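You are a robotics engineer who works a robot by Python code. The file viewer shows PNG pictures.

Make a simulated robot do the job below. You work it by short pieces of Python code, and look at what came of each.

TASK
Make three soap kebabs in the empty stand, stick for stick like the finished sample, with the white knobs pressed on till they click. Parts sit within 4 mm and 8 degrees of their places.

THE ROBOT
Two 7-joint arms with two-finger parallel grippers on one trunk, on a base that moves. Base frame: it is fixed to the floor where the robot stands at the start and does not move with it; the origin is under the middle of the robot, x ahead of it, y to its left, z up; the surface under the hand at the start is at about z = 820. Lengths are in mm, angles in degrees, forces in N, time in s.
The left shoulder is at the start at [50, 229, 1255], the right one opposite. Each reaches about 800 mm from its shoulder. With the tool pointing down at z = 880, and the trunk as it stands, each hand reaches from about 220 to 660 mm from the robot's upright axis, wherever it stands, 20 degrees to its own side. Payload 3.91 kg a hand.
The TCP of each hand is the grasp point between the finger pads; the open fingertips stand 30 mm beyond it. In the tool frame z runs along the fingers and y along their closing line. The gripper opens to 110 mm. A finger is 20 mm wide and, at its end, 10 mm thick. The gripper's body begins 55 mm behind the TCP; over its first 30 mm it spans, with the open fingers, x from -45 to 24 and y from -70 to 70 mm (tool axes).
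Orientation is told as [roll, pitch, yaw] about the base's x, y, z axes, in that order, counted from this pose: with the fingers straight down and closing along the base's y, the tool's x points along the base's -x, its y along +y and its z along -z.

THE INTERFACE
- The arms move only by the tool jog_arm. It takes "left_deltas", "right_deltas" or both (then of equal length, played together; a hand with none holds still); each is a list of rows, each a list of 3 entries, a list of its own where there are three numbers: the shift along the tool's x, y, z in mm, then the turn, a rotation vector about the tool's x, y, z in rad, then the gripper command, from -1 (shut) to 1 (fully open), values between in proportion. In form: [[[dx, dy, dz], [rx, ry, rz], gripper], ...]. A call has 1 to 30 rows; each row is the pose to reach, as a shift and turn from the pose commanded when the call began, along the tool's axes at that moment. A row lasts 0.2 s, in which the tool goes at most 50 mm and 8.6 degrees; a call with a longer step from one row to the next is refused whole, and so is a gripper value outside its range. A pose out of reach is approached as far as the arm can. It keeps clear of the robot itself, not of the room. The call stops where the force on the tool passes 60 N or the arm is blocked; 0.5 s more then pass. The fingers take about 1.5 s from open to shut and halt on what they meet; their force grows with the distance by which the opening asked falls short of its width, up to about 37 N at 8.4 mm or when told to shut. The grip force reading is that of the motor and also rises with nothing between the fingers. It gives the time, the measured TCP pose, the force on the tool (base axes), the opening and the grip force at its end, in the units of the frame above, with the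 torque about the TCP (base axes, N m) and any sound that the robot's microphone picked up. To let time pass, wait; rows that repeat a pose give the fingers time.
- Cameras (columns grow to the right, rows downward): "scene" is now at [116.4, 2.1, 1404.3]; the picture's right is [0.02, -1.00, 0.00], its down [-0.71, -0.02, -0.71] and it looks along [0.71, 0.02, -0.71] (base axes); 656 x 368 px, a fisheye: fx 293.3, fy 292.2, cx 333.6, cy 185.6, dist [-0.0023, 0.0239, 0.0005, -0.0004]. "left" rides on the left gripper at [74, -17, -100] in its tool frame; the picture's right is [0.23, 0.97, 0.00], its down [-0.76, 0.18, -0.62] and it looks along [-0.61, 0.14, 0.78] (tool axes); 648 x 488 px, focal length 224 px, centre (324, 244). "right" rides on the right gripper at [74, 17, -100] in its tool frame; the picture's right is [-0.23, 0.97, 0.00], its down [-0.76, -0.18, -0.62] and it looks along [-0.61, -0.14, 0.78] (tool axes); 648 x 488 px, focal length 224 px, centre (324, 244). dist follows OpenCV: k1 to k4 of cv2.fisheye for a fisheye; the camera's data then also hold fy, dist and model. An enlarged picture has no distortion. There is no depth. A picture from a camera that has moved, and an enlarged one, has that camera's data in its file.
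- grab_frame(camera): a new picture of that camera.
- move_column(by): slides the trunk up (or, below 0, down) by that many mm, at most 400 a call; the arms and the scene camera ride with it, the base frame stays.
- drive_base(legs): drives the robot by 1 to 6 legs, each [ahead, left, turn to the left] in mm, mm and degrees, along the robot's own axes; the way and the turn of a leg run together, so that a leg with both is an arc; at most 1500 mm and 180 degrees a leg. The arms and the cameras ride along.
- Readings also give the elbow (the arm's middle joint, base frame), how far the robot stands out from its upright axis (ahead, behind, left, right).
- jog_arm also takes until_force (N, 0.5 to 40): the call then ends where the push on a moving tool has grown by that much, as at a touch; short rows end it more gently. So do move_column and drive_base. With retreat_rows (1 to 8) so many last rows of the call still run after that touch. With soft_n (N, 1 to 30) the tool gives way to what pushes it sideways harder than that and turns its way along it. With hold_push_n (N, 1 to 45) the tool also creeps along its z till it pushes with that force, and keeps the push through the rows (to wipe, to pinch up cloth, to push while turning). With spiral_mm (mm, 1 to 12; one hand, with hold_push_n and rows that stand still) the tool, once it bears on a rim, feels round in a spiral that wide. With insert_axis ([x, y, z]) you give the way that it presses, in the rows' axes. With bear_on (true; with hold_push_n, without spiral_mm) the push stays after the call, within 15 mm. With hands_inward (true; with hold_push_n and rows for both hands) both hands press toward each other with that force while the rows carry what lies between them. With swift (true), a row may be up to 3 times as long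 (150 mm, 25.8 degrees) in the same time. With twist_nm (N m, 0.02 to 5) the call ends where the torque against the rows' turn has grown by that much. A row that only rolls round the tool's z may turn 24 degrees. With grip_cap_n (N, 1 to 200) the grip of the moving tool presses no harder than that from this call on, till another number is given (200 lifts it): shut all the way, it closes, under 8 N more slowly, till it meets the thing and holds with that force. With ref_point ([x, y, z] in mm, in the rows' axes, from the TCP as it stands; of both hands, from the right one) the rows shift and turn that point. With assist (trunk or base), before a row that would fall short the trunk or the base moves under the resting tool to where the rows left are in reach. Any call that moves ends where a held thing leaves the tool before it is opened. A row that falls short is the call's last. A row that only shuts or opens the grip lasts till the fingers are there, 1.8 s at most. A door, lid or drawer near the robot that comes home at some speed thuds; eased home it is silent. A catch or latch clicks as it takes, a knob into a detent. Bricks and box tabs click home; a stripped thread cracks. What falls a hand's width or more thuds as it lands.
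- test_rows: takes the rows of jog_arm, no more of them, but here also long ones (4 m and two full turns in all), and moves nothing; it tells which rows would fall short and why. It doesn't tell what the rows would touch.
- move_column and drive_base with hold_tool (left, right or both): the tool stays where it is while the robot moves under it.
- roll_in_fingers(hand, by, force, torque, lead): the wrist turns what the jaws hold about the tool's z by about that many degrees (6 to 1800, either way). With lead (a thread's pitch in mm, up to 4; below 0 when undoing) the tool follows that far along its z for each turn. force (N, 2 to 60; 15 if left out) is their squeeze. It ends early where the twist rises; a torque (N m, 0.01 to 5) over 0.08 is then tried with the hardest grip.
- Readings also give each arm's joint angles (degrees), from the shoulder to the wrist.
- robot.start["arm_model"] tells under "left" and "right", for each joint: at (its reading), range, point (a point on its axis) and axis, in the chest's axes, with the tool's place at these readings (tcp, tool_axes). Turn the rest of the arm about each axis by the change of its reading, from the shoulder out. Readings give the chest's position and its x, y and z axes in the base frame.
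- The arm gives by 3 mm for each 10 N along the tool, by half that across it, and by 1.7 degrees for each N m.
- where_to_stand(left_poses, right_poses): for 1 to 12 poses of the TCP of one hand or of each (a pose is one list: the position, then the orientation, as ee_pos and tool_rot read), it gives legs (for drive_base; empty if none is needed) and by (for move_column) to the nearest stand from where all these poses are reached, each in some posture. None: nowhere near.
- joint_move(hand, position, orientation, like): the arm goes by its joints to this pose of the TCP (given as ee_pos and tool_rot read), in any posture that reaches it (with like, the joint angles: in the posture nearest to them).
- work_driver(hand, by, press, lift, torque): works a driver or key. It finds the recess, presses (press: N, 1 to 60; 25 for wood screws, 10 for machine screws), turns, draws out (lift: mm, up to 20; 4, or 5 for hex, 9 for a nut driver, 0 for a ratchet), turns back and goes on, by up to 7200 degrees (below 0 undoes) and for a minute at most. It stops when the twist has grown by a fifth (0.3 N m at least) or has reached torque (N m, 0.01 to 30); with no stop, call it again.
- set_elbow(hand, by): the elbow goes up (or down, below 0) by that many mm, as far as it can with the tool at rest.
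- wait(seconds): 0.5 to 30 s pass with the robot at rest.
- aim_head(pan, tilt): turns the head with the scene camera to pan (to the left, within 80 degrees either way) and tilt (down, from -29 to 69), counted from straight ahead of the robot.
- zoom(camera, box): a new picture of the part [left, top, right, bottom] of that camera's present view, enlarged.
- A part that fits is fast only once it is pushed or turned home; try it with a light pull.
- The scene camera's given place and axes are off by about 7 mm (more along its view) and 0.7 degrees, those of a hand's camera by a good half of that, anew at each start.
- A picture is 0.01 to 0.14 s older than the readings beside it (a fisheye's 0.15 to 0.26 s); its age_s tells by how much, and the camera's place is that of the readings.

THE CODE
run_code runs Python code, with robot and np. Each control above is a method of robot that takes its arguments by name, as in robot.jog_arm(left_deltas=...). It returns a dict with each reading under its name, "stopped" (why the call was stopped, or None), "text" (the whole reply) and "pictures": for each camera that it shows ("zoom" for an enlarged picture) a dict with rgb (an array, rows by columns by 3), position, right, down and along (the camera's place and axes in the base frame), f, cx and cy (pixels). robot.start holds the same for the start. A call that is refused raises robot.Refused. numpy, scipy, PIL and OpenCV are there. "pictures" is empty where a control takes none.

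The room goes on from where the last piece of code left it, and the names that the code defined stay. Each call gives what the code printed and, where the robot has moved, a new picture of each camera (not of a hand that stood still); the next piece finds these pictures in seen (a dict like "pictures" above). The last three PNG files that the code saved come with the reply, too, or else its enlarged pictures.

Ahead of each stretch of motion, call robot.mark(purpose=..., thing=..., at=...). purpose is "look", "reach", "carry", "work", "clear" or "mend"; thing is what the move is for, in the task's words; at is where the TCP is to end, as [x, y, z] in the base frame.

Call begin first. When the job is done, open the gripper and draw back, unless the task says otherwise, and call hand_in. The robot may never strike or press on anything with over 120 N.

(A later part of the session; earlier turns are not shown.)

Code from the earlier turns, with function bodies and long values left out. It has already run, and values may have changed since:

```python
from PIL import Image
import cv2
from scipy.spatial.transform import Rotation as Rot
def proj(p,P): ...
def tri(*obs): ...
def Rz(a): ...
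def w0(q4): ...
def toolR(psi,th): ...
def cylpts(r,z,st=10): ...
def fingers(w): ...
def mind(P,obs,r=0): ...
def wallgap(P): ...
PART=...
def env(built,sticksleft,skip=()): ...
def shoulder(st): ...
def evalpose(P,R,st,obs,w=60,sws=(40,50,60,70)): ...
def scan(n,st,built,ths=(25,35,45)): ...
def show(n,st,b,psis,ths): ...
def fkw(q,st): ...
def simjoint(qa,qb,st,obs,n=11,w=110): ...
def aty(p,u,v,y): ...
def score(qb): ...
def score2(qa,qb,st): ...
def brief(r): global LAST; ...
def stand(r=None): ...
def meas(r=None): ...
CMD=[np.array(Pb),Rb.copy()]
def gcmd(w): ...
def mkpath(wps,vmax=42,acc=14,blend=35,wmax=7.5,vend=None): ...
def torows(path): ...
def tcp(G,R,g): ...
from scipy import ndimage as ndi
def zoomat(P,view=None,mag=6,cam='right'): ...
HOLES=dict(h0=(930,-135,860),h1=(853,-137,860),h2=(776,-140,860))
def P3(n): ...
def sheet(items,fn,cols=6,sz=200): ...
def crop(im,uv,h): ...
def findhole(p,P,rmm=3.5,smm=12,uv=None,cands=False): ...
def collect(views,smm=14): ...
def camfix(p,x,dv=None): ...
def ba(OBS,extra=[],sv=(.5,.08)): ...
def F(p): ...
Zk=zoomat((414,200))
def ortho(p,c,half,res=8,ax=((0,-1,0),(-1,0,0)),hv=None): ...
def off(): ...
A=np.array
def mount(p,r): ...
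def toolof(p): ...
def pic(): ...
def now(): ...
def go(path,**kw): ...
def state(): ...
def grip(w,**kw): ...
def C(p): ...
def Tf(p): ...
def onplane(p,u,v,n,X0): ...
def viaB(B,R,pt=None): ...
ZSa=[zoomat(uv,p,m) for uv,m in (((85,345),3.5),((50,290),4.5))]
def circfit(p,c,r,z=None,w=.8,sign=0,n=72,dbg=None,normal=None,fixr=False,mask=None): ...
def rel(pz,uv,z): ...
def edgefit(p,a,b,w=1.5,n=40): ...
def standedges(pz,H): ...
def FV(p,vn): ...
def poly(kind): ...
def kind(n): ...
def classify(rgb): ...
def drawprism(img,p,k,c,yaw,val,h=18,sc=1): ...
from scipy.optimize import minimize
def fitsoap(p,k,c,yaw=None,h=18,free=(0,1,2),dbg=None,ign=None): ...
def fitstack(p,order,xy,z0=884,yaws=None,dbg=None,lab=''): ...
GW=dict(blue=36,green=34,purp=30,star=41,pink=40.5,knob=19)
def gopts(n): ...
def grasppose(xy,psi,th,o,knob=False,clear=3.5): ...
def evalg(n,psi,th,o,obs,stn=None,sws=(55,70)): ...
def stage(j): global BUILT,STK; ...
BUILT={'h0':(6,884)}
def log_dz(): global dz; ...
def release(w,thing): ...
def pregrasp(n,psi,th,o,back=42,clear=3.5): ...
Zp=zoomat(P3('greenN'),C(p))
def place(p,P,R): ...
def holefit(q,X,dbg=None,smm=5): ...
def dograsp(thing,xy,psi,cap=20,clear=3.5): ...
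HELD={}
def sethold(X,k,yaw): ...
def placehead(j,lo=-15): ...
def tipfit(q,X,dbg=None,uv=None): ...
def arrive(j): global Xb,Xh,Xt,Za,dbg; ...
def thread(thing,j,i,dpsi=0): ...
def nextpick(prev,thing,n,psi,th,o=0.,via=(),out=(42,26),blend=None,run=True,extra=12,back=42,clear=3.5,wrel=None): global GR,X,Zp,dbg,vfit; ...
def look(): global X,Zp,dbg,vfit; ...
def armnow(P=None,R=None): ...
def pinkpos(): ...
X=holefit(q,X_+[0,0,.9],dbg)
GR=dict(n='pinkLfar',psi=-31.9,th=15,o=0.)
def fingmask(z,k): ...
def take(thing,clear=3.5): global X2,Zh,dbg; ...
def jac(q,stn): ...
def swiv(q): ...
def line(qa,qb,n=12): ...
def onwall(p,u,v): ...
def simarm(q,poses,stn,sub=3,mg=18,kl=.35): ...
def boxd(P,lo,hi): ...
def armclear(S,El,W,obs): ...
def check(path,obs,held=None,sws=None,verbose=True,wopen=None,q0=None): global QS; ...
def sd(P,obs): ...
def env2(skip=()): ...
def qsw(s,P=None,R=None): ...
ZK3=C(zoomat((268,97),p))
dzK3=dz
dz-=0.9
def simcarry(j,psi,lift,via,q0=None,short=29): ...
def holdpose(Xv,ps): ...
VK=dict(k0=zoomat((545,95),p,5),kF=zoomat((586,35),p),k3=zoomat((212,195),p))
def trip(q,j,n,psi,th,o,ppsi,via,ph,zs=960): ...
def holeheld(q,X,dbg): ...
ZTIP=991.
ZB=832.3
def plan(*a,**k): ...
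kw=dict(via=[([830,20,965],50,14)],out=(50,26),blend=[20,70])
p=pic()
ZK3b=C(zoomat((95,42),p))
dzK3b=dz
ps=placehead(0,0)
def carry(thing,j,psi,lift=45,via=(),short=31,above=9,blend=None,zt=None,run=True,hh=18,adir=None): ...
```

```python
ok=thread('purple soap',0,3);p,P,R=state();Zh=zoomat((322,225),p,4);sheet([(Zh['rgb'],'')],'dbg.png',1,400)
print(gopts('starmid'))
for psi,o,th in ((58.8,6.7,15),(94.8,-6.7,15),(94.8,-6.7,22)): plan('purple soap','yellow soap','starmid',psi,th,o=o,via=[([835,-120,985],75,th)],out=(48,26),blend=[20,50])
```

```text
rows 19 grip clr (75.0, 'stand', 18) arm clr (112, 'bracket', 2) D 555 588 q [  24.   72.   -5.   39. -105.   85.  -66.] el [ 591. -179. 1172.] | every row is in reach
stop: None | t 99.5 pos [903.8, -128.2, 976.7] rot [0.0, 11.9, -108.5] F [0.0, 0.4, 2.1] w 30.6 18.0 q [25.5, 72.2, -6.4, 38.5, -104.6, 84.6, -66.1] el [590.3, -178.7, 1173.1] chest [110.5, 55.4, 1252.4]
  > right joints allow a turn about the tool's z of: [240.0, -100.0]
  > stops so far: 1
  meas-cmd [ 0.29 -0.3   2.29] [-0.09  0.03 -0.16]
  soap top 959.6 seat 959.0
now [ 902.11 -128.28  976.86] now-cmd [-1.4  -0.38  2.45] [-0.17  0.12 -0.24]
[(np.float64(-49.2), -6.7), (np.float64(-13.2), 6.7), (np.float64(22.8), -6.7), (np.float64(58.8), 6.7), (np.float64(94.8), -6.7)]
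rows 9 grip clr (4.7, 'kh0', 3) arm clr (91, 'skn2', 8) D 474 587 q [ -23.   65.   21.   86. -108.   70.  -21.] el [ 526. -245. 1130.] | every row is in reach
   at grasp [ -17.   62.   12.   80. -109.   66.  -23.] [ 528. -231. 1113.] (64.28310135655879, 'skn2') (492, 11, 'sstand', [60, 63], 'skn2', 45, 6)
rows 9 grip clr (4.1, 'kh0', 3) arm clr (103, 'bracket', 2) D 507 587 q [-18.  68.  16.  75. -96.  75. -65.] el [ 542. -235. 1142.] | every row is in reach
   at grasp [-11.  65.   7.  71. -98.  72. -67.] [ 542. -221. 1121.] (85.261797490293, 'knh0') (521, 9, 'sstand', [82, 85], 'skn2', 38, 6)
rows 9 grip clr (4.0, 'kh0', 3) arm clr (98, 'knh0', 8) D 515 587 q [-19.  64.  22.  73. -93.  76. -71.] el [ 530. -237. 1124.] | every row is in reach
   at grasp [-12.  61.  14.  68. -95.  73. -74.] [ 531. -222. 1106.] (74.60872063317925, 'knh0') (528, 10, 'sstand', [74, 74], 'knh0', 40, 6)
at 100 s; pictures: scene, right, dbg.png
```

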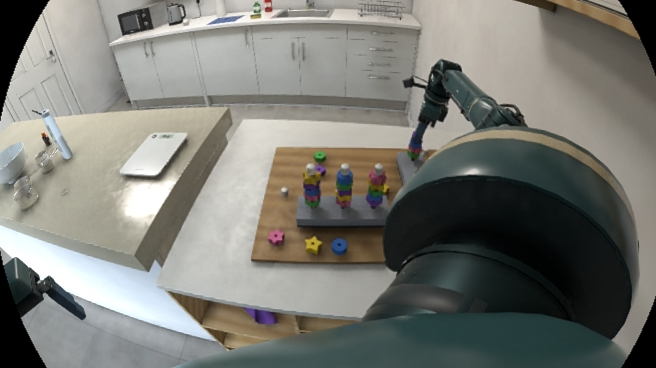

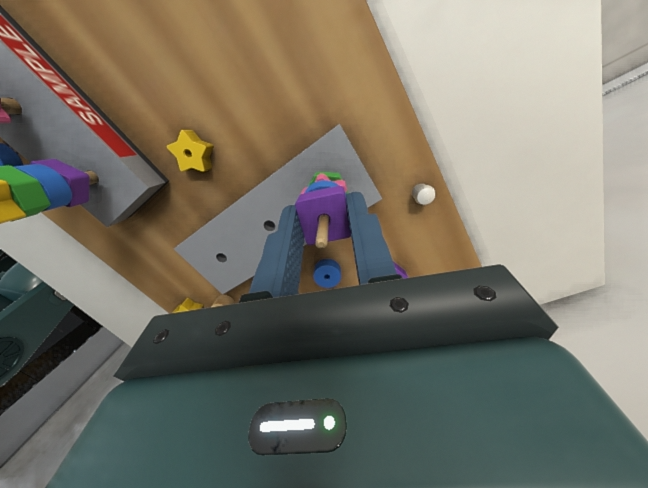

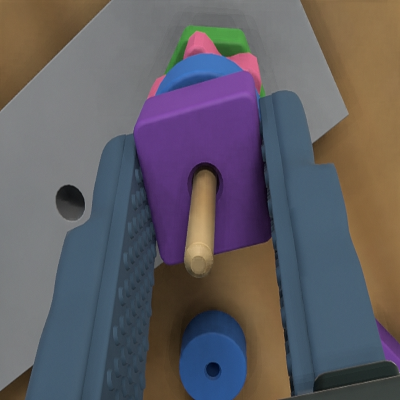

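```python
kw=dict(o=6.7,via=[([818,-70,1005],62,15)],out=(12,62),blend=[18,60])
plan('purple soap','yellow soap','starmid',58.8,15,**kw)
nextpick('purple soap','yellow soap','starmid',58.8,15,**kw);print(armnow())
```

```text
rows 9 grip clr (3.2, 'knh0', 3) arm clr (91, 'skn2', 8) D 474 587 q [ -20.   61.   23.   86. -111.   74.  -22.] el [ 521. -239. 1113.] | every row is in reach
   at grasp [ -15.   59.   15.   80. -113.   69.  -24.] [ 521. -226. 1097.] (63.46645718946873, 'skn2') (492, 11, 'sstand', [60, 63], 'skn2', 45, 6)
rows 9 grip clr (3.2, 'knh0', 3) arm clr (91, 'skn2', 8) D 474 587 q [ -20.   61.   23.   86. -111.   74.  -22.] el [ 521. -239. 1113.] | every row is in reach
stop: None | t 100.2 pos [903.9, -127.9, 976.0] rot [-0.1, 11.9, -108.5] F [0.6, 0.0, 0.0] w 42.4 0.0 q [25.2, 72.2, -6.3, 38.6, -104.5, 84.5, -66.1] el [590.3, -178.7, 1173.1] chest [110.6, 55.4, 1252.3]
  > right joints allow a turn about the tool's z of: [240.0, -100.0]
  > stops so far: 1
  meas-cmd [0.39 0.   1.59] [-0.06  0.12 -0.14]
stop: None | t 102.6 pos [792.8, -26.9, 909.3] rot [0.1, 15.1, -121.1] F [0.1, 0.3, -0.3] w 52.4 0.0 q [-18.7, 59.4, 23.5, 85.9, -113.2, 75.9, -22.7] el [521.8, -234.1, 1102.5] chest [110.7, 55.4, 1252.0]
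  > right joints allow a turn about the tool's z of: [220.0, -150.0]
  > stops so far: 1
  meas-cmd [-0.98  1.09  0.29] [ 0.04 -0.13  0.07]
now [792.47 -28.15 909.59] now-cmd [-1.31 -0.16  0.58] [-0.15 -0.04  0.15]
  hole [796.44 -25.04] 3.52 [796.43 -25.06] 4.53 0.02 0.02
  fit [796.44 -25.05  58.82  17.  ] map (np.float64(795.9641799229472), np.float64(-24.384024800525452))
(np.float64(68.0), (89.58237664193337, 'skn2'))
at 103 s; pictures: scene, right, dbg.png
```

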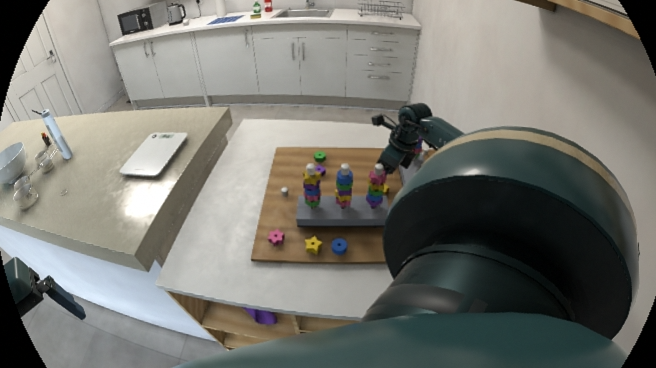

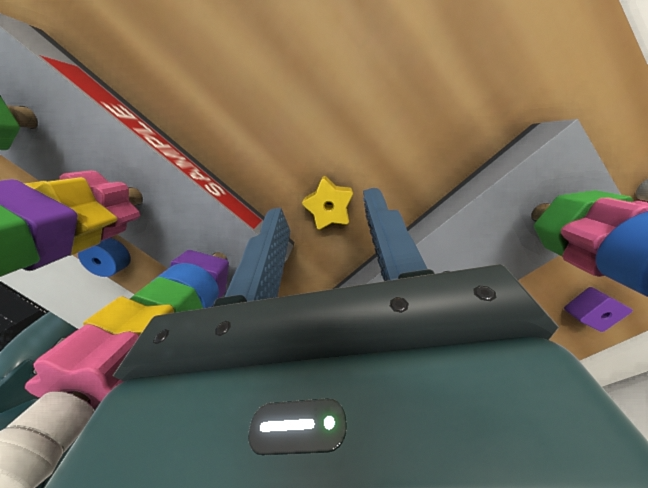

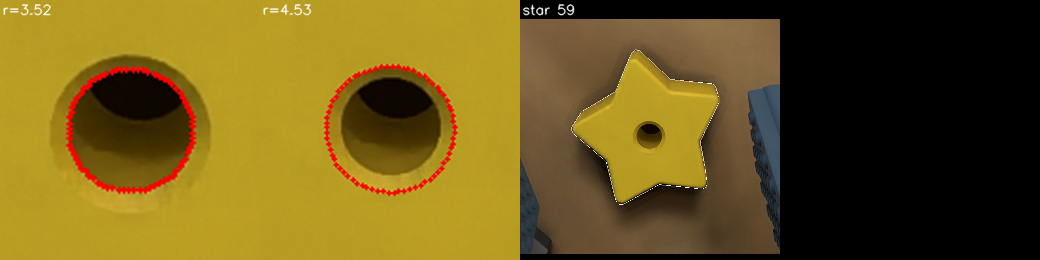

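```python
p=pic();ZSK=C(zoomat((70,400),p,3.5));dzSK=dz
take('yellow soap',clear=4);ps=placehead(0,0);print(ps)
Image.fromarray(ZSK['rgb']).save('k.png')
```

```text
rows 5 grip clr (10.9, 'sstand', 4) arm clr (64, 'skn2', 4) D 476 492 q [ -14.   57.   17.   80. -115.   71.  -25.] el [ 518. -223. 1088.] | every row is in reach
stop: None | t 104.8 pos [796.1, -23.5, 868.2] rot [0.0, 15.1, -121.1] F [-0.4, -0.2, -0.1] w 42.9 18.2 q [-13.3, 56.4, 16.8, 80.1, -115.9, 71.8, -25.6] el [519.4, -219.3, 1088.0] chest [109.5, 54.7, 1253.3]
  > right joints allow a turn about the tool's z of: [220.0, -150.0]
  > stops so far: 1
  meas-cmd [-0.99  0.47  0.63] [ 0.09 -0.05  0.1 ]
now [796.22 -23.18 869.58] now-cmd [-0.87  0.78  2.01] [-0.15  0.1   0.21]
  hole [796.8 -24.9] 3.82 [796.46 -25.17] 4.51 0.07 0.01
  yaw 58.78935303435229 held at [-5.67  0.16 16.7 ] width 42.9
49.01064696564771
at 105 s; pictures: scene, right, dbg.png, k.png
```

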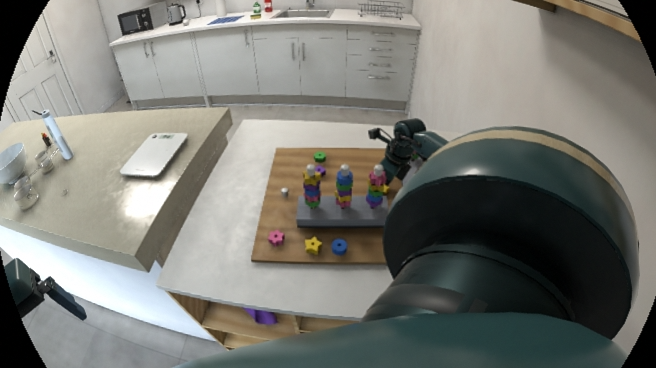

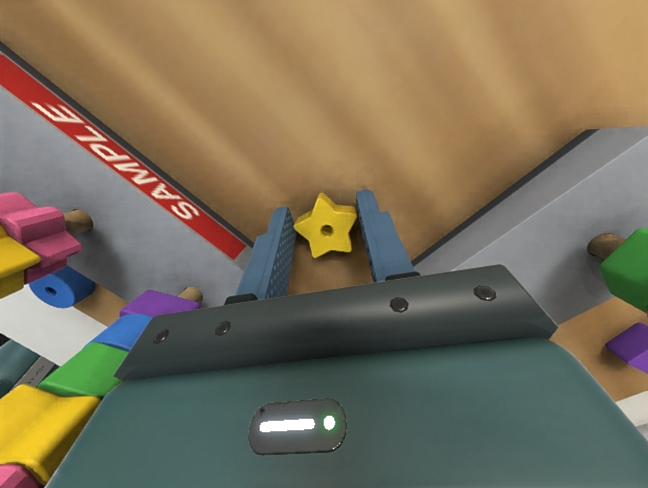

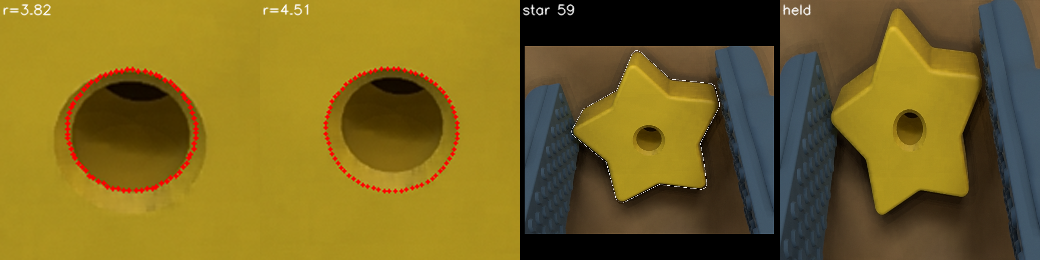

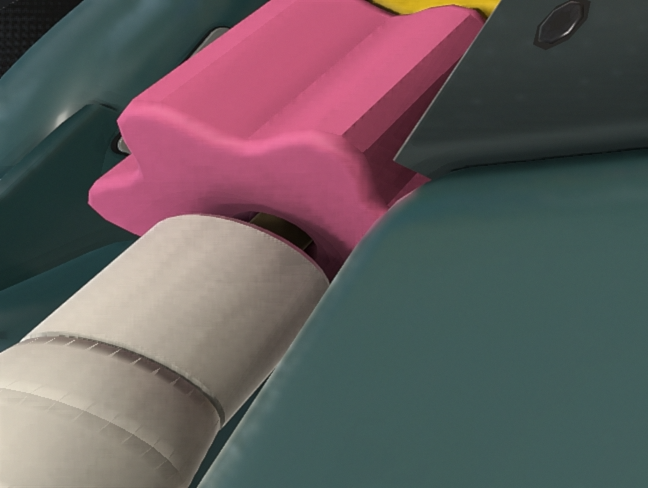

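```python
GW['star']=43
r=carry('yellow soap',0,ps,lift=[8,-4,75],via=[([832,-90,1005],53)],short=36,above=9,adir=10);arrive(0)
```

```text
rows 9 grip clr (12.2, 'sk2', 0) arm clr (69, 'skn2', 0) D 478 530 q [ -18.   71.   41.   67. -107.   89.  -31.] el [ 549. -238. 1166.] | every row is in reach
stop: None | t 107.6 pos [867.6, -130.3, 1036.7] rot [-0.1, 15.1, -131.1] F [0.4, -0.6, 0.2] w 42.9 17.3 q [-19.1, 71.4, 41.4, 67.6, -106.9, 89.0, -30.5] el [550.1, -242.6, 1166.6] chest [110.1, 55.0, 1251.1]
  > right joints allow a turn about the tool's z of: [210.0, -140.0]
  > stops so far: 1
  meas-cmd [-0.92 -0.92  1.1 ] [ 0.14  0.01 -0.08]
now [ 867.15 -129.05 1036.29] now-cmd [-1.37  0.33  0.69] [ 0.02  0.22 -0.04]
  hole [ 867.68 -130.44 1018.02] 4.51 0.01
  bottom-top [-0.05 -0.03] 0.09
  slip [-0.2  -0.09  0.02]
  tip [ 904.4  -123.91] 1.6 [ 904.42 -123.85] 3.02 0.03 0.03
  tip-hole0 [1.06 0.19]
at 108 s; pictures: scene, right, dbg.png
```

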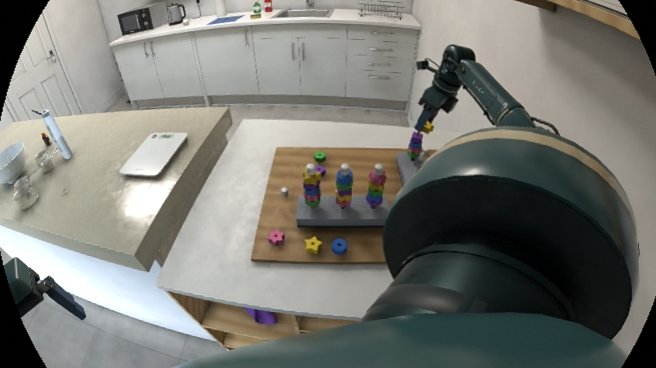

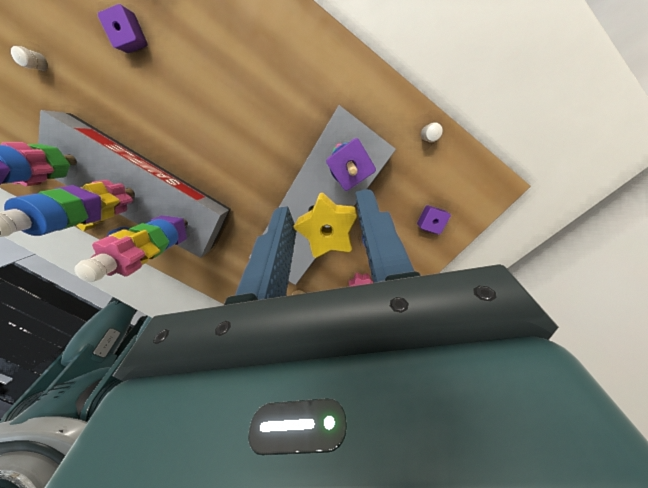

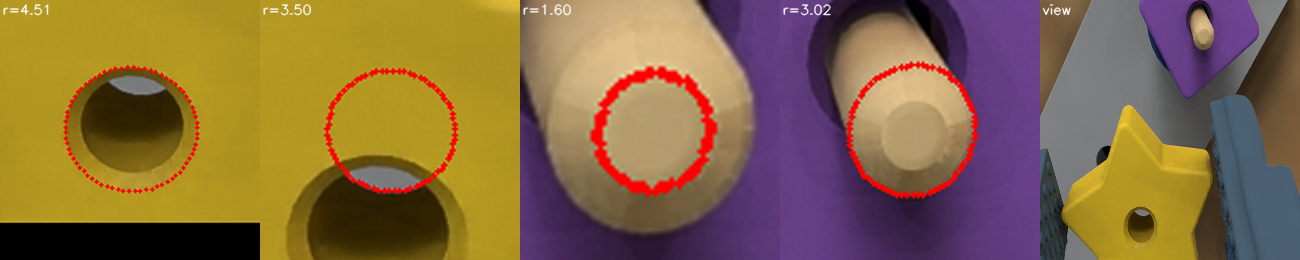

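```python
ok=thread('yellow soap',0,4);p,P,R=state();Zh=zoomat((322,225),p,4)
def side(q,c,hv=18,res=14):
    d_=A(c,float)-q['position'];d_[2]=0;d_/=np.linalg.norm(d_);return ortho(q,c,18,res,(np.cross(d_,[0,0,1]),(0,0,-1)),hv)
def circ(o,q,c,r,col):
    t=np.linspace(0,6.283,50);cv2.polylines(o,[(proj(q,A(c)+r*np.c_[np.cos(t),np.sin(t),0*t])*16).astype(np.int32)],True,col,1,cv2.LINE_AA,4)
k1,k2,k3=ZK3,ZK3b,F(VK['k3'])
print('top ring',tri((k1,304,711-488),(k2,214,217),(k3,311,740-488)))
print('dome rim',tri((k1,313,718-488),(k2,241,224),(k3,316,735-488)))
Image.fromarray(np.hstack([Zh['rgb'],ZSa[0]['rgb']])).save('k.png')
```

```text
rows 17 grip clr (93.9, 'stand', 16) arm clr (101, 'bracket', 4) D 534 568 q [  4.  78.   4.  51. -96.  76. -37.] el [ 577. -211. 1189.] | every row is in reach
stop: None | t 112.0 pos [905.4, -122.0, 994.0] rot [0.0, 15.1, -131.1] F [0.2, 0.4, 3.0] w 42.9 17.6 q [4.9, 78.1, 2.7, 50.9, -95.1, 76.3, -36.5] el [578.5, -210.8, 1190.4] chest [109.6, 55.0, 1251.1]
  > right joints allow a turn about the tool's z of: [210.0, -130.0]
  > stops so far: 1
  meas-cmd [0.12 0.81 0.52] [ 0.08 -0.07 -0.11]
  soap top 976.4 seat 977.0
now [ 905.11 -123.12  996.43] now-cmd [-0.17 -0.31  2.94] [-0.03 -0.02 -0.07]
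top ring (array([768.1, 242.1, 855.4]), [0.4, 1.0, 1.2])
dome rim (array([768.4, 242.2, 852.5]), [0.4, 0.8, 1.0])
at 112 s; pictures: scene, right, k.png
```

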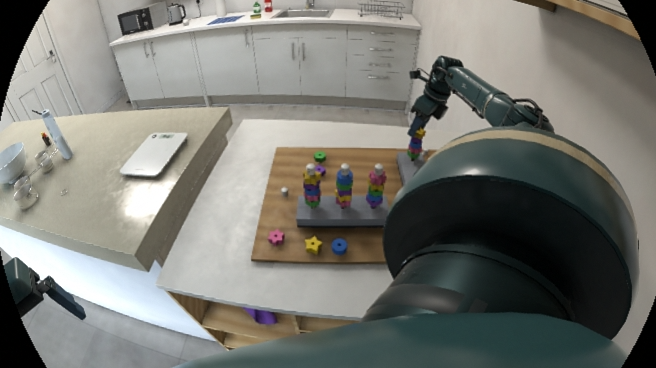

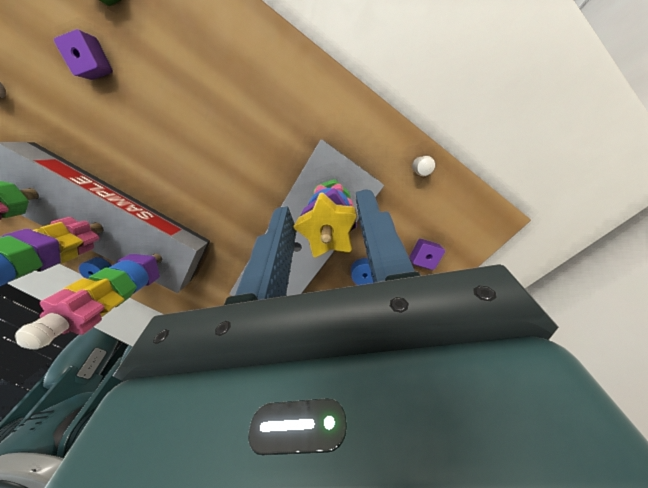

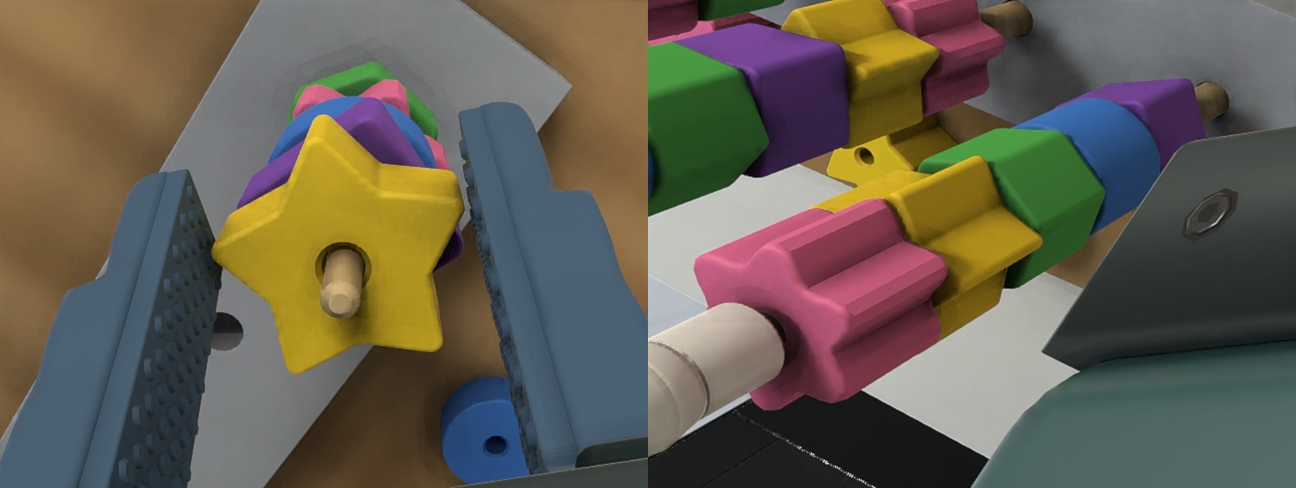

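```python
def whitemask(rgb):
    im=cv2.GaussianBlur(np.ascontiguousarray(rgb),(0,0),1).astype(np.float32)/255;h,s,v=cv2.split(cv2.cvtColor(im,cv2.COLOR_RGB2HSV));return (s<.27)&(v>.15)
KP=A([[8,0],[8,12],[8.3,14],[9.3,17],[8.5,20.5],[4,23.3],[.5,24]])
tt=np.linspace(0,6.283,40,endpoint=False);RING=np.c_[np.cos(tt),np.sin(tt),0*tt]
def drawknob(shape,q,base,kp=None,tilt=(0,0)):
    kp=KP if kp is None else kp;im=np.zeros(shape,np.uint8);Rt=Rot.from_rotvec([-tilt[1],tilt[0],0]).as_matrix()
    rs=[(proj(q,A(base)+[0,0,17]+(RING*r+[0,0,z-17])@Rt.T)*16).round().astype(np.int32) for r,z in kp]
    for a,b in zip(rs[:-1],rs[1:]): cv2.fillConvexPoly(im,cv2.convexHull(np.vstack([a,b])),1,shift=4)
    return im
ims=[]
for q,nm in ((k1,'k1'),(k2,'k2'),(k3,'k3'),(F(Zk),'kN')):
    xy=(768.3,242.2) if nm!='kN' else PART['knobN'];z0=ZB-(dict(k1=dzK3,k2=dzK3b).get(nm,0))
    m=whitemask(q['rgb']);sdf=np.clip(ndi.distance_transform_edt(~m)-ndi.distance_transform_edt(m),-4,4)
    s=minimize(lambda u:sdf[drawknob(m.shape,q,[u[0],u[1],z0])>0].sum(),xy,method='Nelder-Mead',options=dict(initial_simplex=A(xy)+A([[0,0],[1,0],[0,1]]),xatol=.02));print(nm,s.x)
    o=np.ascontiguousarray(q['rgb']).copy();b=A([*s.x,z0]);cv2.drawContours(o,cv2.findContours(drawknob(m.shape,q,b),cv2.RETR_EXTERNAL,cv2.CHAIN_APPROX_NONE)[0],-1,(255,0,0),1)
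    for r_,z_ in KP[[1,4,5]]: circ(o,q,b+[0,0,z_],r_,(0,0,255))
    k_=q['f']/((b-q['position'])@q['along']);ims.append((crop(o,proj(q,b+[0,0,13]),int(k_*22)),nm))
sheet(ims,'k.png',2,520)
```

```text
k1 [768.69 242.64]
k2 [769.39 242.11]
k3 [767.21 244.03]
kN [ 640.29 -295.84]
at 112 s; pictures: k.png
```

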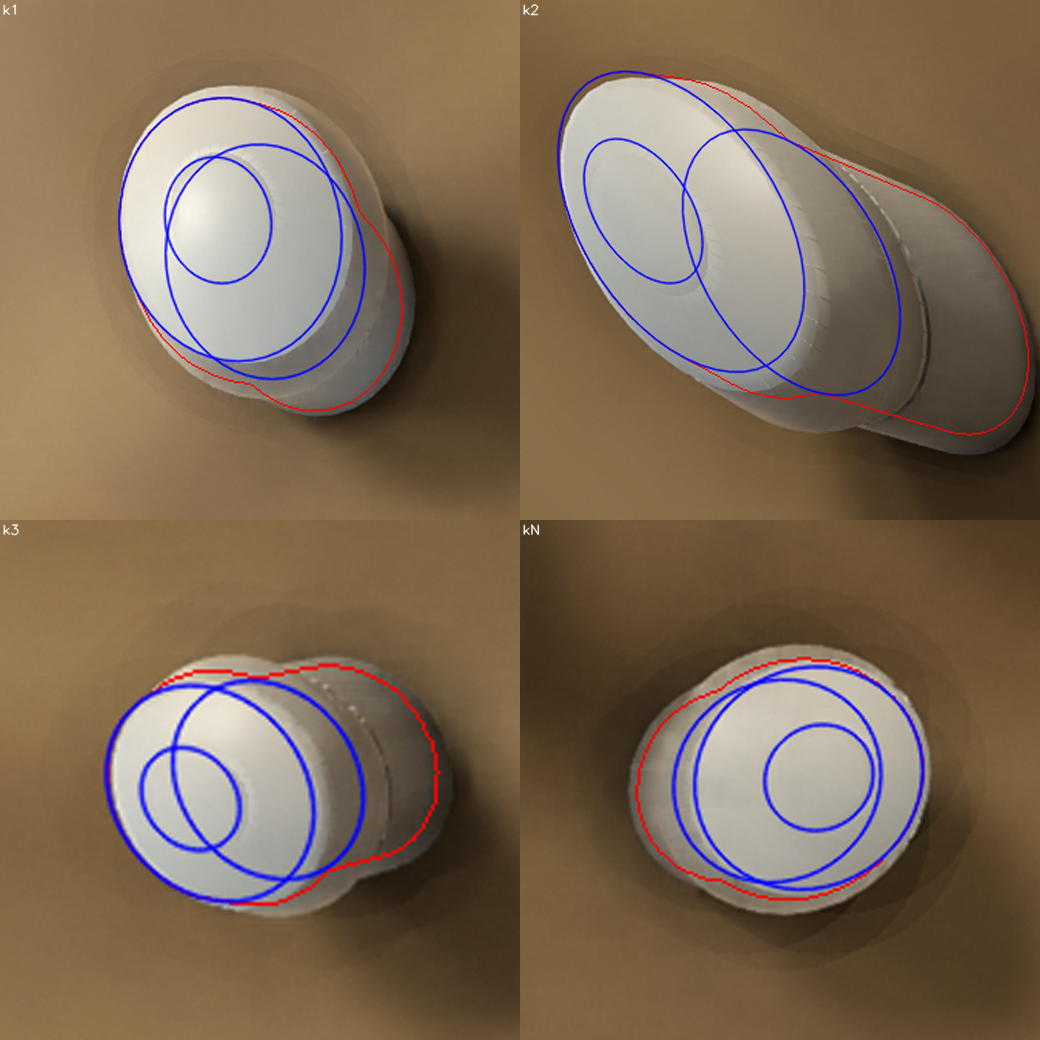

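```python
def whitemask(rgb):
    im=cv2.GaussianBlur(np.ascontiguousarray(rgb),(0,0),1).astype(np.float32)/255;h,s,v=cv2.split(cv2.cvtColor(im,cv2.COLOR_RGB2HSV));return (s<.39)&(v>.1)
KV=[]
for q,nm,xy in ((k1,'k1',(768.7,242.6)),(k2,'k2',(769.4,242.1)),(k3,'k3',(767.2,244)),(F(Zk),'kN',(640.3,-295.8))):
    m=whitemask(q['rgb']);KV.append((q,nm,np.clip(ndi.distance_transform_edt(~m)-ndi.distance_transform_edt(m),-4,4),ZB-(dict(k1=dzK3,k2=dzK3b).get(nm,0)),A(xy)))
def prof(u): return A([[u[0],0],[u[0],u[1]],[u[2],u[3]],[u[4],u[5]],[4.3,u[6]],[.5,u[6]+.6]])
def kc(u): return sum(s[drawknob(s.shape,q,[*u[7+2*i:9+2*i],z0],prof(u))>0].sum() for i,(q,nm,s,z0,xy) in enumerate(KV))
u=np.r_[9,11,10.3,15,9,20,23.3,np.concatenate([k[4] for k in KV])]
for it in range(3): u=minimize(kc,u,method='Nelder-Mead',options=dict(initial_simplex=np.vstack([u,u+np.eye(15)*.6]),maxfev=900)).x
print(u);KP=prof(u);ims=[]
for i,(q,nm,s,z0,xy) in enumerate(KV):
    o=np.ascontiguousarray(q['rgb']).copy();b=A([*u[7+2*i:9+2*i],z0]);cv2.drawContours(o,cv2.findContours(drawknob(s.shape,q,b),cv2.RETR_EXTERNAL,cv2.CHAIN_APPROX_NONE)[0],-1,(255,0,0),1)
    for r_,z_ in KP[[3,4]]: circ(o,q,b+[0,0,z_],r_,(0,0,255))
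    k_=q['f']/((b-q['position'])@q['along']);ims.append((crop(o,proj(q,b+[0,0,13]),int(k_*23)),nm))
sheet(ims,'k.png',2,480)
```

```text
[   9.03   12.35   10.55   14.66    9.03   19.64   24.27  769.08  242.31  768.63  242.22  767.05  243.91  640.28 -296.13]
at 112 s; pictures: k.png
```

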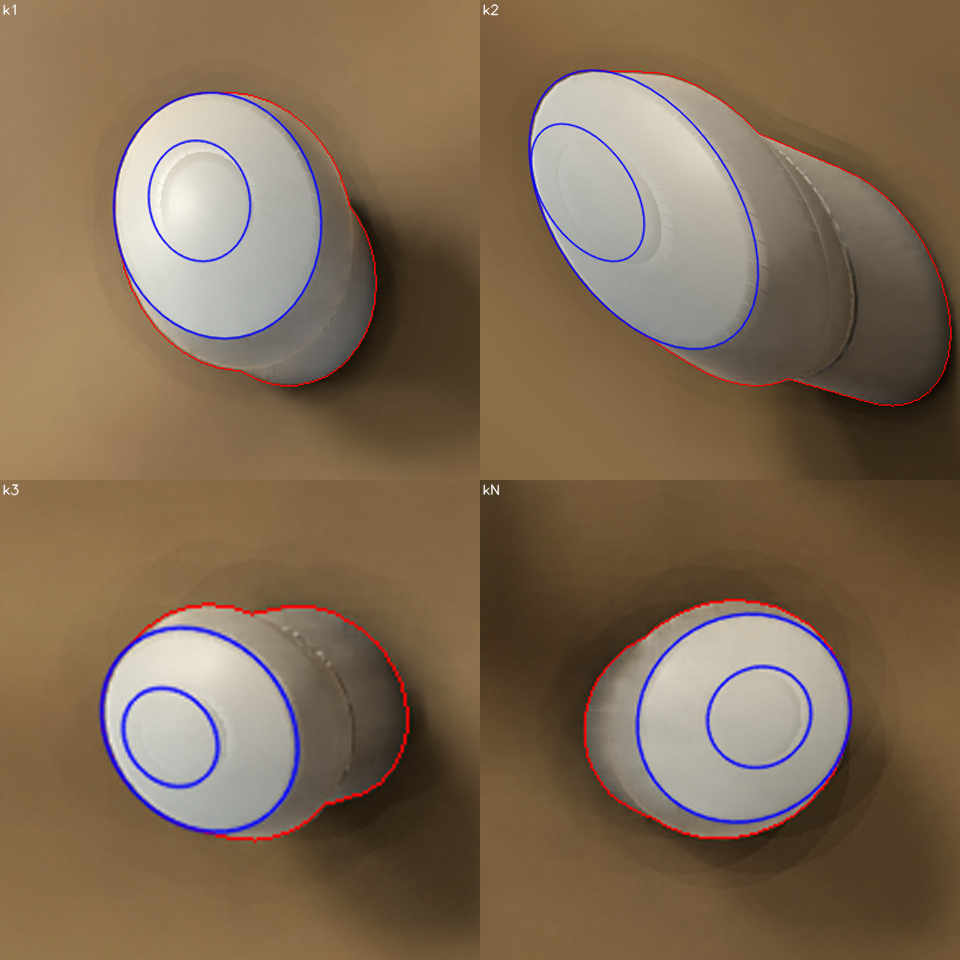

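```python
KP=A([[9.02,0],[9.02,11.8],[10.53,14.5],[9.02,19.5],[4.1,22.4],[.5,23]]);PART['knob3']=(768.3,242.8);GW['knob']=21
_env4=env2
def env2(skip=()):
    o=_env4(skip)
    for n in o:
        if n.startswith('knob'): o[n]=(*o[n][:2],10.6,856)
    return o
def back(q,n,psi,th,j,ppsi,via,lift=60):
    Pg,Rp=grasppose(PART[n],psi,th,0);H=HOLES[f'h{j}'];R1_=toolR(ppsi,th);Pe=A([H[0],H[1],1018])-20*R1_[:,2]-Rz(15)@[30,0,0]
    sv=(CMD[0],CMD[1]);CMD[0],CMD[1]=Pg,Rp;q=simarm(q,[(Pg,Rp)],stand(),mg=18,kl=.6,sub=8)[-1]
    pp=mkpath([(Pg+[0,0,lift],Rp,0)]+[(A(v[0],float),toolR(v[1],th),0) for v in via]+[(Pe,R1_,0)],blend=[30]+[70]*len(via));Q2=simarm(q,[(P,R) for P,R,w in pp],stand(),mg=18,kl=.6);CMD[0],CMD[1]=sv
    c2=min(armclear(*fkw(q_,stand())[2][[1,3,5]],env2()) for q_ in Q2);print('   back',Q2[-1].round(),fkw(Q2[-1],stand())[2][3].round(),round(c2[0]),c2[1])
for psi,th in ((50,10),(50,14),(80,10),(80,14),(100,14)):
    plan('yellow soap','white knob','knob3',psi,th,via=[([830,20,1035],(49+psi)/2,14),([785,215,1000],psi,th)],out=(8,52),blend=[15,80,70],extra=14)
    back(QS[-1].copy(),'knob3',psi,th,0,45,[([800,150,1030],psi-10)],110)
```

```text
rows 15 grip clr (7.4, 'kh0', 0) arm clr (44, 'skn1', 14) D 479 566 q [  39.   42.  -28.   72. -132.   86.   10.] el [ 578.  -39. 1076.] | every row is in reach
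   at grasp [  38.   39.  -29.   66. -134.   80.    7.] [ 570.  -30. 1066.] (14.416955221782999, 'skn0') (535, 23, 'sk0', [16, 23], 'skn0', 42, 6)
   back [ -14.   75.   34.   64. -107.   91.  -27.] [ 560. -231. 1181.] 23 skn0
rows 15 grip clr (7.4, 'kh0', 0) arm clr (40, 'skn1', 14) D 476 566 q [  34.   42.  -24.   76. -135.   84.   10.] el [ 571.  -52. 1066.] | every row is in reach
   at grasp [  33.   39.  -25.   70. -136.   78.    8.] [ 563.  -42. 1056.] (10.253518602020762, 'skn0') (523, 15, 'sk0', [12, 19], 'skn0', 41, 5)
   back [ -12.   70.   40.   66. -113.   92.  -28.] [ 552. -230. 1155.] 19 skn0
rows 15 grip clr (7.4, 'kh0', 0) arm clr (50, 'skn1', 14) D 489 566 q [  43.   46.  -36.   68. -121.   83.  -21.] el [ 591.  -45. 1097.] | every row is in reach
   at grasp [  42.   42.  -37.   62. -122.   77.  -24.] [ 583.  -33. 1085.] (20.65353665420796, 'skn0') (545, 21, 'sk0', [18, 26], 'skn0', 43, 6)
   back [ 12. 101. -37.  64. -63.  65. -29.] [ 567. -229. 1302.] 25 bracket
rows 15 grip clr (7.4, 'kh0', 0) arm clr (48, 'skn1', 14) D 488 566 q [  40.   48.  -34.   71. -119.   79.  -21.] el [ 589.  -61. 1095.] | every row is in reach
   at grasp [  39.   44.  -35.   65. -121.   74.  -24.] [ 582.  -48. 1082.] (18.559250548773782, 'skn1') (537, 16, 'sk0', [15, 25], 'skn1', 46, 6)
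   back [ 14. 104. -44.  66. -56.  58. -32.] [ 561. -232. 1317.] 13 shelf
rows 15 grip clr (7.4, 'kh0', 0) arm clr (47, 'skn1', 14) D 497 566 q [  42.   45.  -32.   65. -116.   82.  -46.] el [ 590.  -47. 1095.] | every row is in reach
   at grasp [  41.   42.  -33.   59. -118.   77.  -49.] [ 582.  -34. 1083.] (19.30855581405703, 'skn1') (552, 8, 'sk0', [18, 29], 'skn1', 44, 6)
   back [ 10. 106. -43.  66. -53.  56. -33.] [ 562. -228. 1323.] 9 shelf
at 112 s; pictures: scene
```

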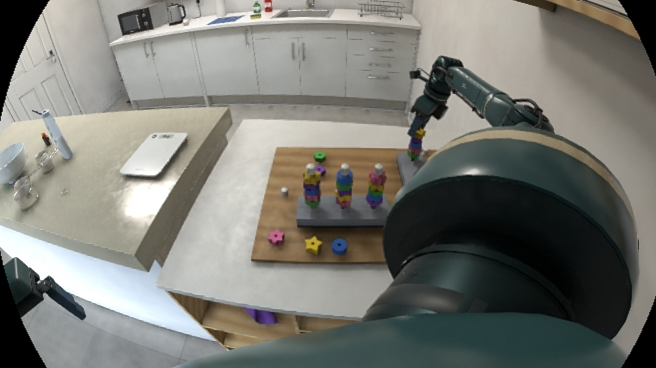

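```python
def fitknob(q,base,free=(0,1),dbg=None,ign=None,tilt=(0,0)):
    roi=drawknob(q['rgb'].shape[:2],q,A(base)-[0,0,3],KP*[1.7,1.25])>0;m=ndi.binary_fill_holes(ndi.binary_opening(whitemask(q['rgb']),iterations=2)&roi)
    sdf=np.clip(ndi.distance_transform_edt(~m)-ndi.distance_transform_edt(m),-4,4)
    if ign is not None: sdf[ign]=0
    v=np.r_[base,tilt].astype(float);free=list(free);stp=A([1,1,1.5,.04,.04])[free]
    def f_(u): w=v.copy();w[free]=u;return sdf[drawknob(m.shape,q,w[:3],tilt=w[3:])>0].sum()
    for it in range(2): v[free]=minimize(f_,v[free],method='Nelder-Mead',options=dict(initial_simplex=np.vstack([v[free],v[free]+np.diag(stp)/(1+it)]),xatol=.01,fatol=1,maxfev=400)).x
    if dbg is not None:
        o=np.ascontiguousarray(q['rgb']).copy();cv2.drawContours(o,cv2.findContours(drawknob(m.shape,q,v[:3],tilt=v[3:]),cv2.RETR_EXTERNAL,cv2.CHAIN_APPROX_NONE)[0],-1,(255,0,0),1)
        circ(o,q,v[:3]+[v[3]*2.5,v[4]*2.5,19.5],9.02,(0,0,255));circ(o,q,v[:3]+[v[3]*5.4,v[4]*5.4,22.4],4.1,(0,0,255))
        k_=q['f']/((v[:3]-q['position'])@q['along']);dbg.append((crop(o,proj(q,v[:3]+[0,0,13]),int(k_*21)),'knob'))
    return v
nextpick('yellow soap','white knob','knob3',50,12,via=[([830,20,1035],50,14),([785,215,1000],50,12)],out=(8,52),blend=[15,80,70],extra=13,clear=5)
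BUILT['h0']=(22,977);dbg=[];vk=fitknob(C(Zp),[*PART['knob3'],ZB-dz],dbg=dbg);print(vk,fitknob(C(Zp),vk[:3],(0,1,2),dbg=dbg));sheet(dbg,'dbg.png',2,400)
print(armnow(),armnow(*grasppose(vk[:2],50,12,0,clear=5)))
Zs=robot.zoom(camera='scene',box=[260,100,420,230])
```

```text
rows 15 grip clr (7.4, 'kh0', 0) arm clr (41, 'skn1', 14) D 478 566 q [  36.   41.  -24.   74. -135.   86.    9.] el [ 573.  -44. 1068.] | every row is in reach
stop: None | t 112.5 pos [905.7, -123.0, 992.7] rot [0.0, 15.1, -131.1] F [-0.6, -0.5, 0.0] w 55.1 0.0 q [4.6, 78.0, 2.8, 51.0, -95.1, 76.0, -36.5] el [577.2, -212.5, 1190.5] chest [110.0, 55.0, 1251.0]
  > right joints allow a turn about the tool's z of: [210.0, -130.0]
  > stops so far: 1
  meas-cmd [ 0.42 -0.19 -0.78] [ 0.08 -0.07 -0.11]
stop: None | t 116.1 pos [761.2, 237.1, 909.7] rot [-0.1, 12.3, -130.2] F [-0.6, 0.5, -0.6] w 34.3 0.0 q [38.6, 45.2, -33.2, 74.5, -128.9, 81.8, 13.0] el [585.9, -55.2, 1086.4] chest [110.6, 55.3, 1254.1]
  > right joints allow a turn about the tool's z of: [180.0, -190.0]
  > stops so far: 1
  meas-cmd [-1.47  1.01 -0.79] [ 0.29 -0.12 -0.18]
now [761.71 237.35 909.39] now-cmd [-0.96  1.26 -1.11] [ 0.04  0.06 -0.26]
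[768.32 242.92 833.09   0.     0.  ] [768.42 242.98 833.42   0.     0.  ]
(np.float64(58.0), (47.19246371683121, 'skn1')) (np.float64(58.0), (17.2993472899594, 'skn0'))
at 116 s; pictures: scene, right, dbg.png
```

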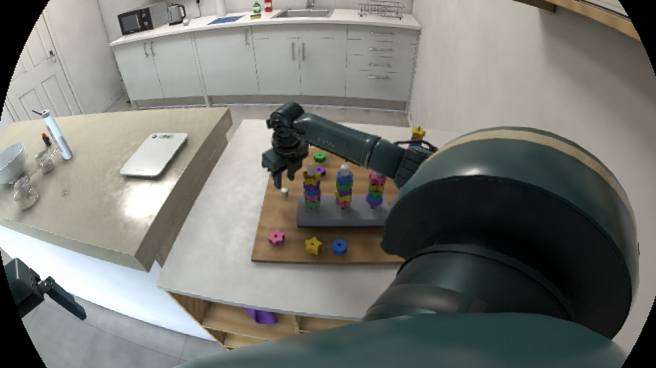

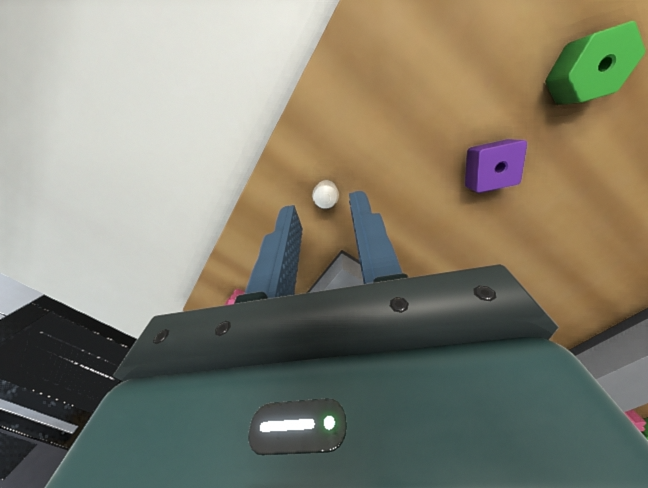

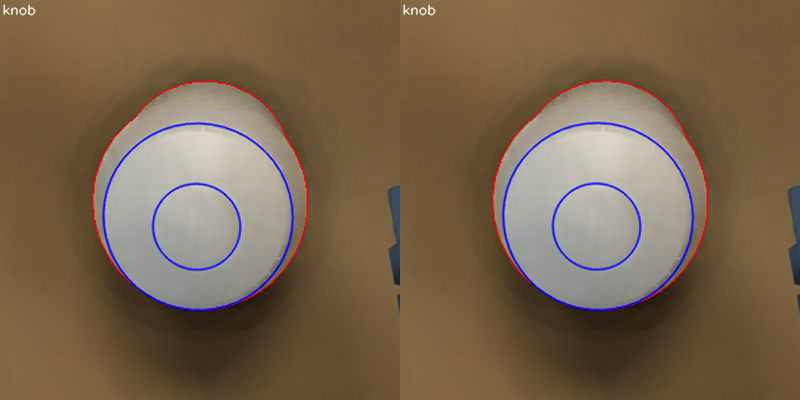

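```python
def takeknob(vk,clear=5):
    global Zh,dbg,vh
    r=dograsp('white knob',vk[:2],GR['psi'],cap=200,clear=clear);p,P,R=state();Zh=zoomat(vk[:3]+[0,0,12],C(p));q=C(Zh);dbg=[];ig=fingmask(Zh,'knob')
    v0=fitknob(q,[vk[0],vk[1],ZB-dz],dbg=dbg,ign=ig);vh=fitknob(q,v0[:3],(0,1,2),dbg=dbg,ign=ig);v2=fitknob(q,v0[:3],(0,1,3,4),dbg=dbg,ign=ig);print(v0,vh,v2,sep='\n')
    vh=(v0+vh)/2;sethold(vh[:3]+[0,0,23],'knob',0);HELD['base']=CMD[1].T@(vh[:3]-CMD[0]);print(HELD['base'],r['right_grip_width']);dbg.append((Zh['rgb'],'held'));sheet(dbg,'dbg.png',4,320)
takeknob(vk)
```

```text
rows 5 grip clr (18.1, 'sk0', 2) arm clr (18, 'skn0', 4) D 512 528 q [  38.   42.  -34.   68. -130.   76.   10.] el [ 577.  -43. 1077.] | every row is in reach
stop: None | t 118.2 pos [763.1, 240.5, 868.2] rot [-0.1, 12.3, -130.1] F [0.1, 0.0, 0.0] w 18.7 37.2 q [37.8, 42.3, -34.8, 68.1, -130.3, 76.2, 10.8] el [578.0, -44.0, 1078.7] chest [110.6, 55.3, 1254.1]
  > right joints allow a turn about the tool's z of: [180.0, -190.0]
  > stops so far: 1
  meas-cmd [-2.42  0.93 -1.32] [ 0.29 -0.12 -0.08]
now [764.01 240.51 869.68] now-cmd [-1.51  0.94  0.16] [ 0.11 -0.04 -0.06]
[768.53 243.17 833.62   0.     0.  ]
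[768.5  243.14 833.5    0.     0.  ]
[768.53 243.17 833.62  -0.     0.  ]
[-2.91 -0.   36.14] 18.7
at 118 s; pictures: scene, right, dbg.png
```

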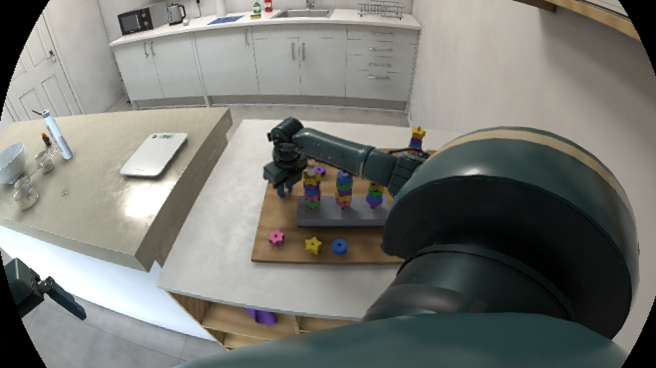

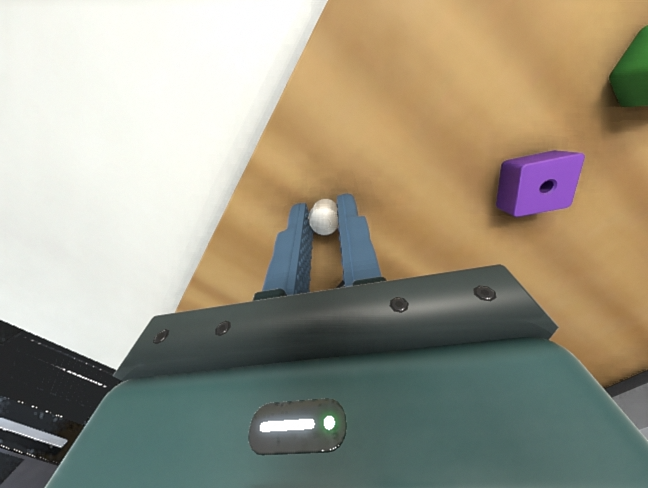

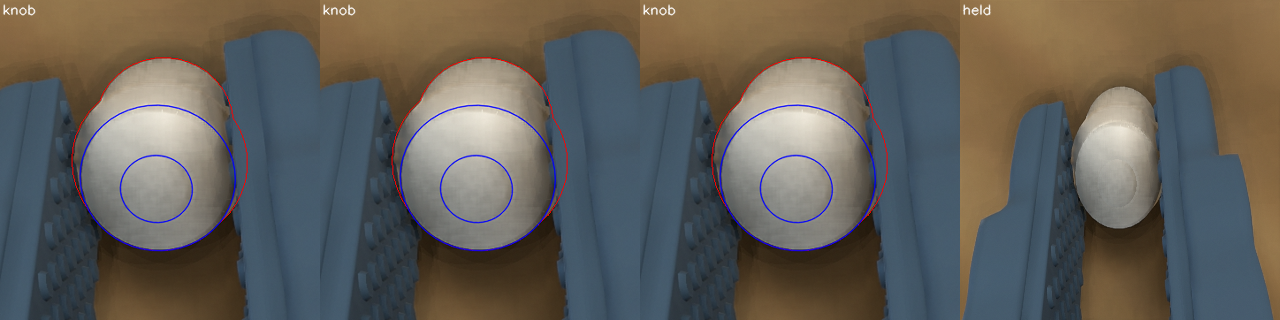

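```python
def arriveknob(j):
    global dbg,Za,Xt,Xb
    p,P,R=state();dbg=[];Xb=CMD[0]+CMD[1]@HELD['base'];H=HOLES[f'h{j}'];Xt0=A([H[0],H[1],ZTIP-dz])+np.r_[(CMD[0]-meas()[0])[:2],0]
    Za=zoomat((proj(C(p),Xb+[0,0,15])+proj(C(p),Xt0))/2,p);q=C(Za);Xt=tipfit(q,Xt0,dbg);print('  tip-hole',Xt[:2]-H[:2])
    o=np.ascontiguousarray(q['rgb']).copy();cv2.drawContours(o,cv2.findContours(drawknob(o.shape[:2],q,Xb),cv2.RETR_EXTERNAL,cv2.CHAIN_APPROX_NONE)[0],-1,(255,0,0),1)
    dbg.append((crop(o,proj(q,Xb+[0,0,13]),170),'knob'));dbg.append((Za['rgb'],'view'));sheet(dbg,'dbg.png',4,320)
HELD['pts']=HELD['pts']
r=carry('white knob',0,40,lift=[8,0,110],via=[([812,140,1025],45)],short=25,above=8,hh=23,adir=-5);arriveknob(0)
```

```text
rows 16 grip clr (12.1, 'knh0', 15) arm clr (21, 'shelf', 14) D 483 534 q [ 10. 102. -37.  66. -62.  60. -23.] el [ 568. -227. 1311.] | every row is in reach
stop: None | t 121.9 pos [873.8, -123.6, 1036.9] rot [0.0, 12.3, -139.8] F [-0.4, -0.1, 0.4] w 19.1 36.4 q [10.4, 102.6, -37.5, 66.3, -61.8, 60.1, -22.8] el [565.0, -228.3, 1309.0] chest [109.6, 55.2, 1252.1]
  > right joints allow a turn about the tool's z of: [250.0, -150.0]
  > stops so far: 1
  meas-cmd [-1.05  1.33  1.94] [ 0.19 -0.23  0.2 ]
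now [ 872.72 -124.47 1037.54] now-cmd [-2.13  0.46  2.58] [ 0.08 -0.11  0.15]
  tip [ 904.67 -125.02] 1.58 [ 904.68 -125.01] 2.99 0.02 0.03
  tip-hole [ 1.34 -0.92]
at 122 s; pictures: scene, right, dbg.png
```

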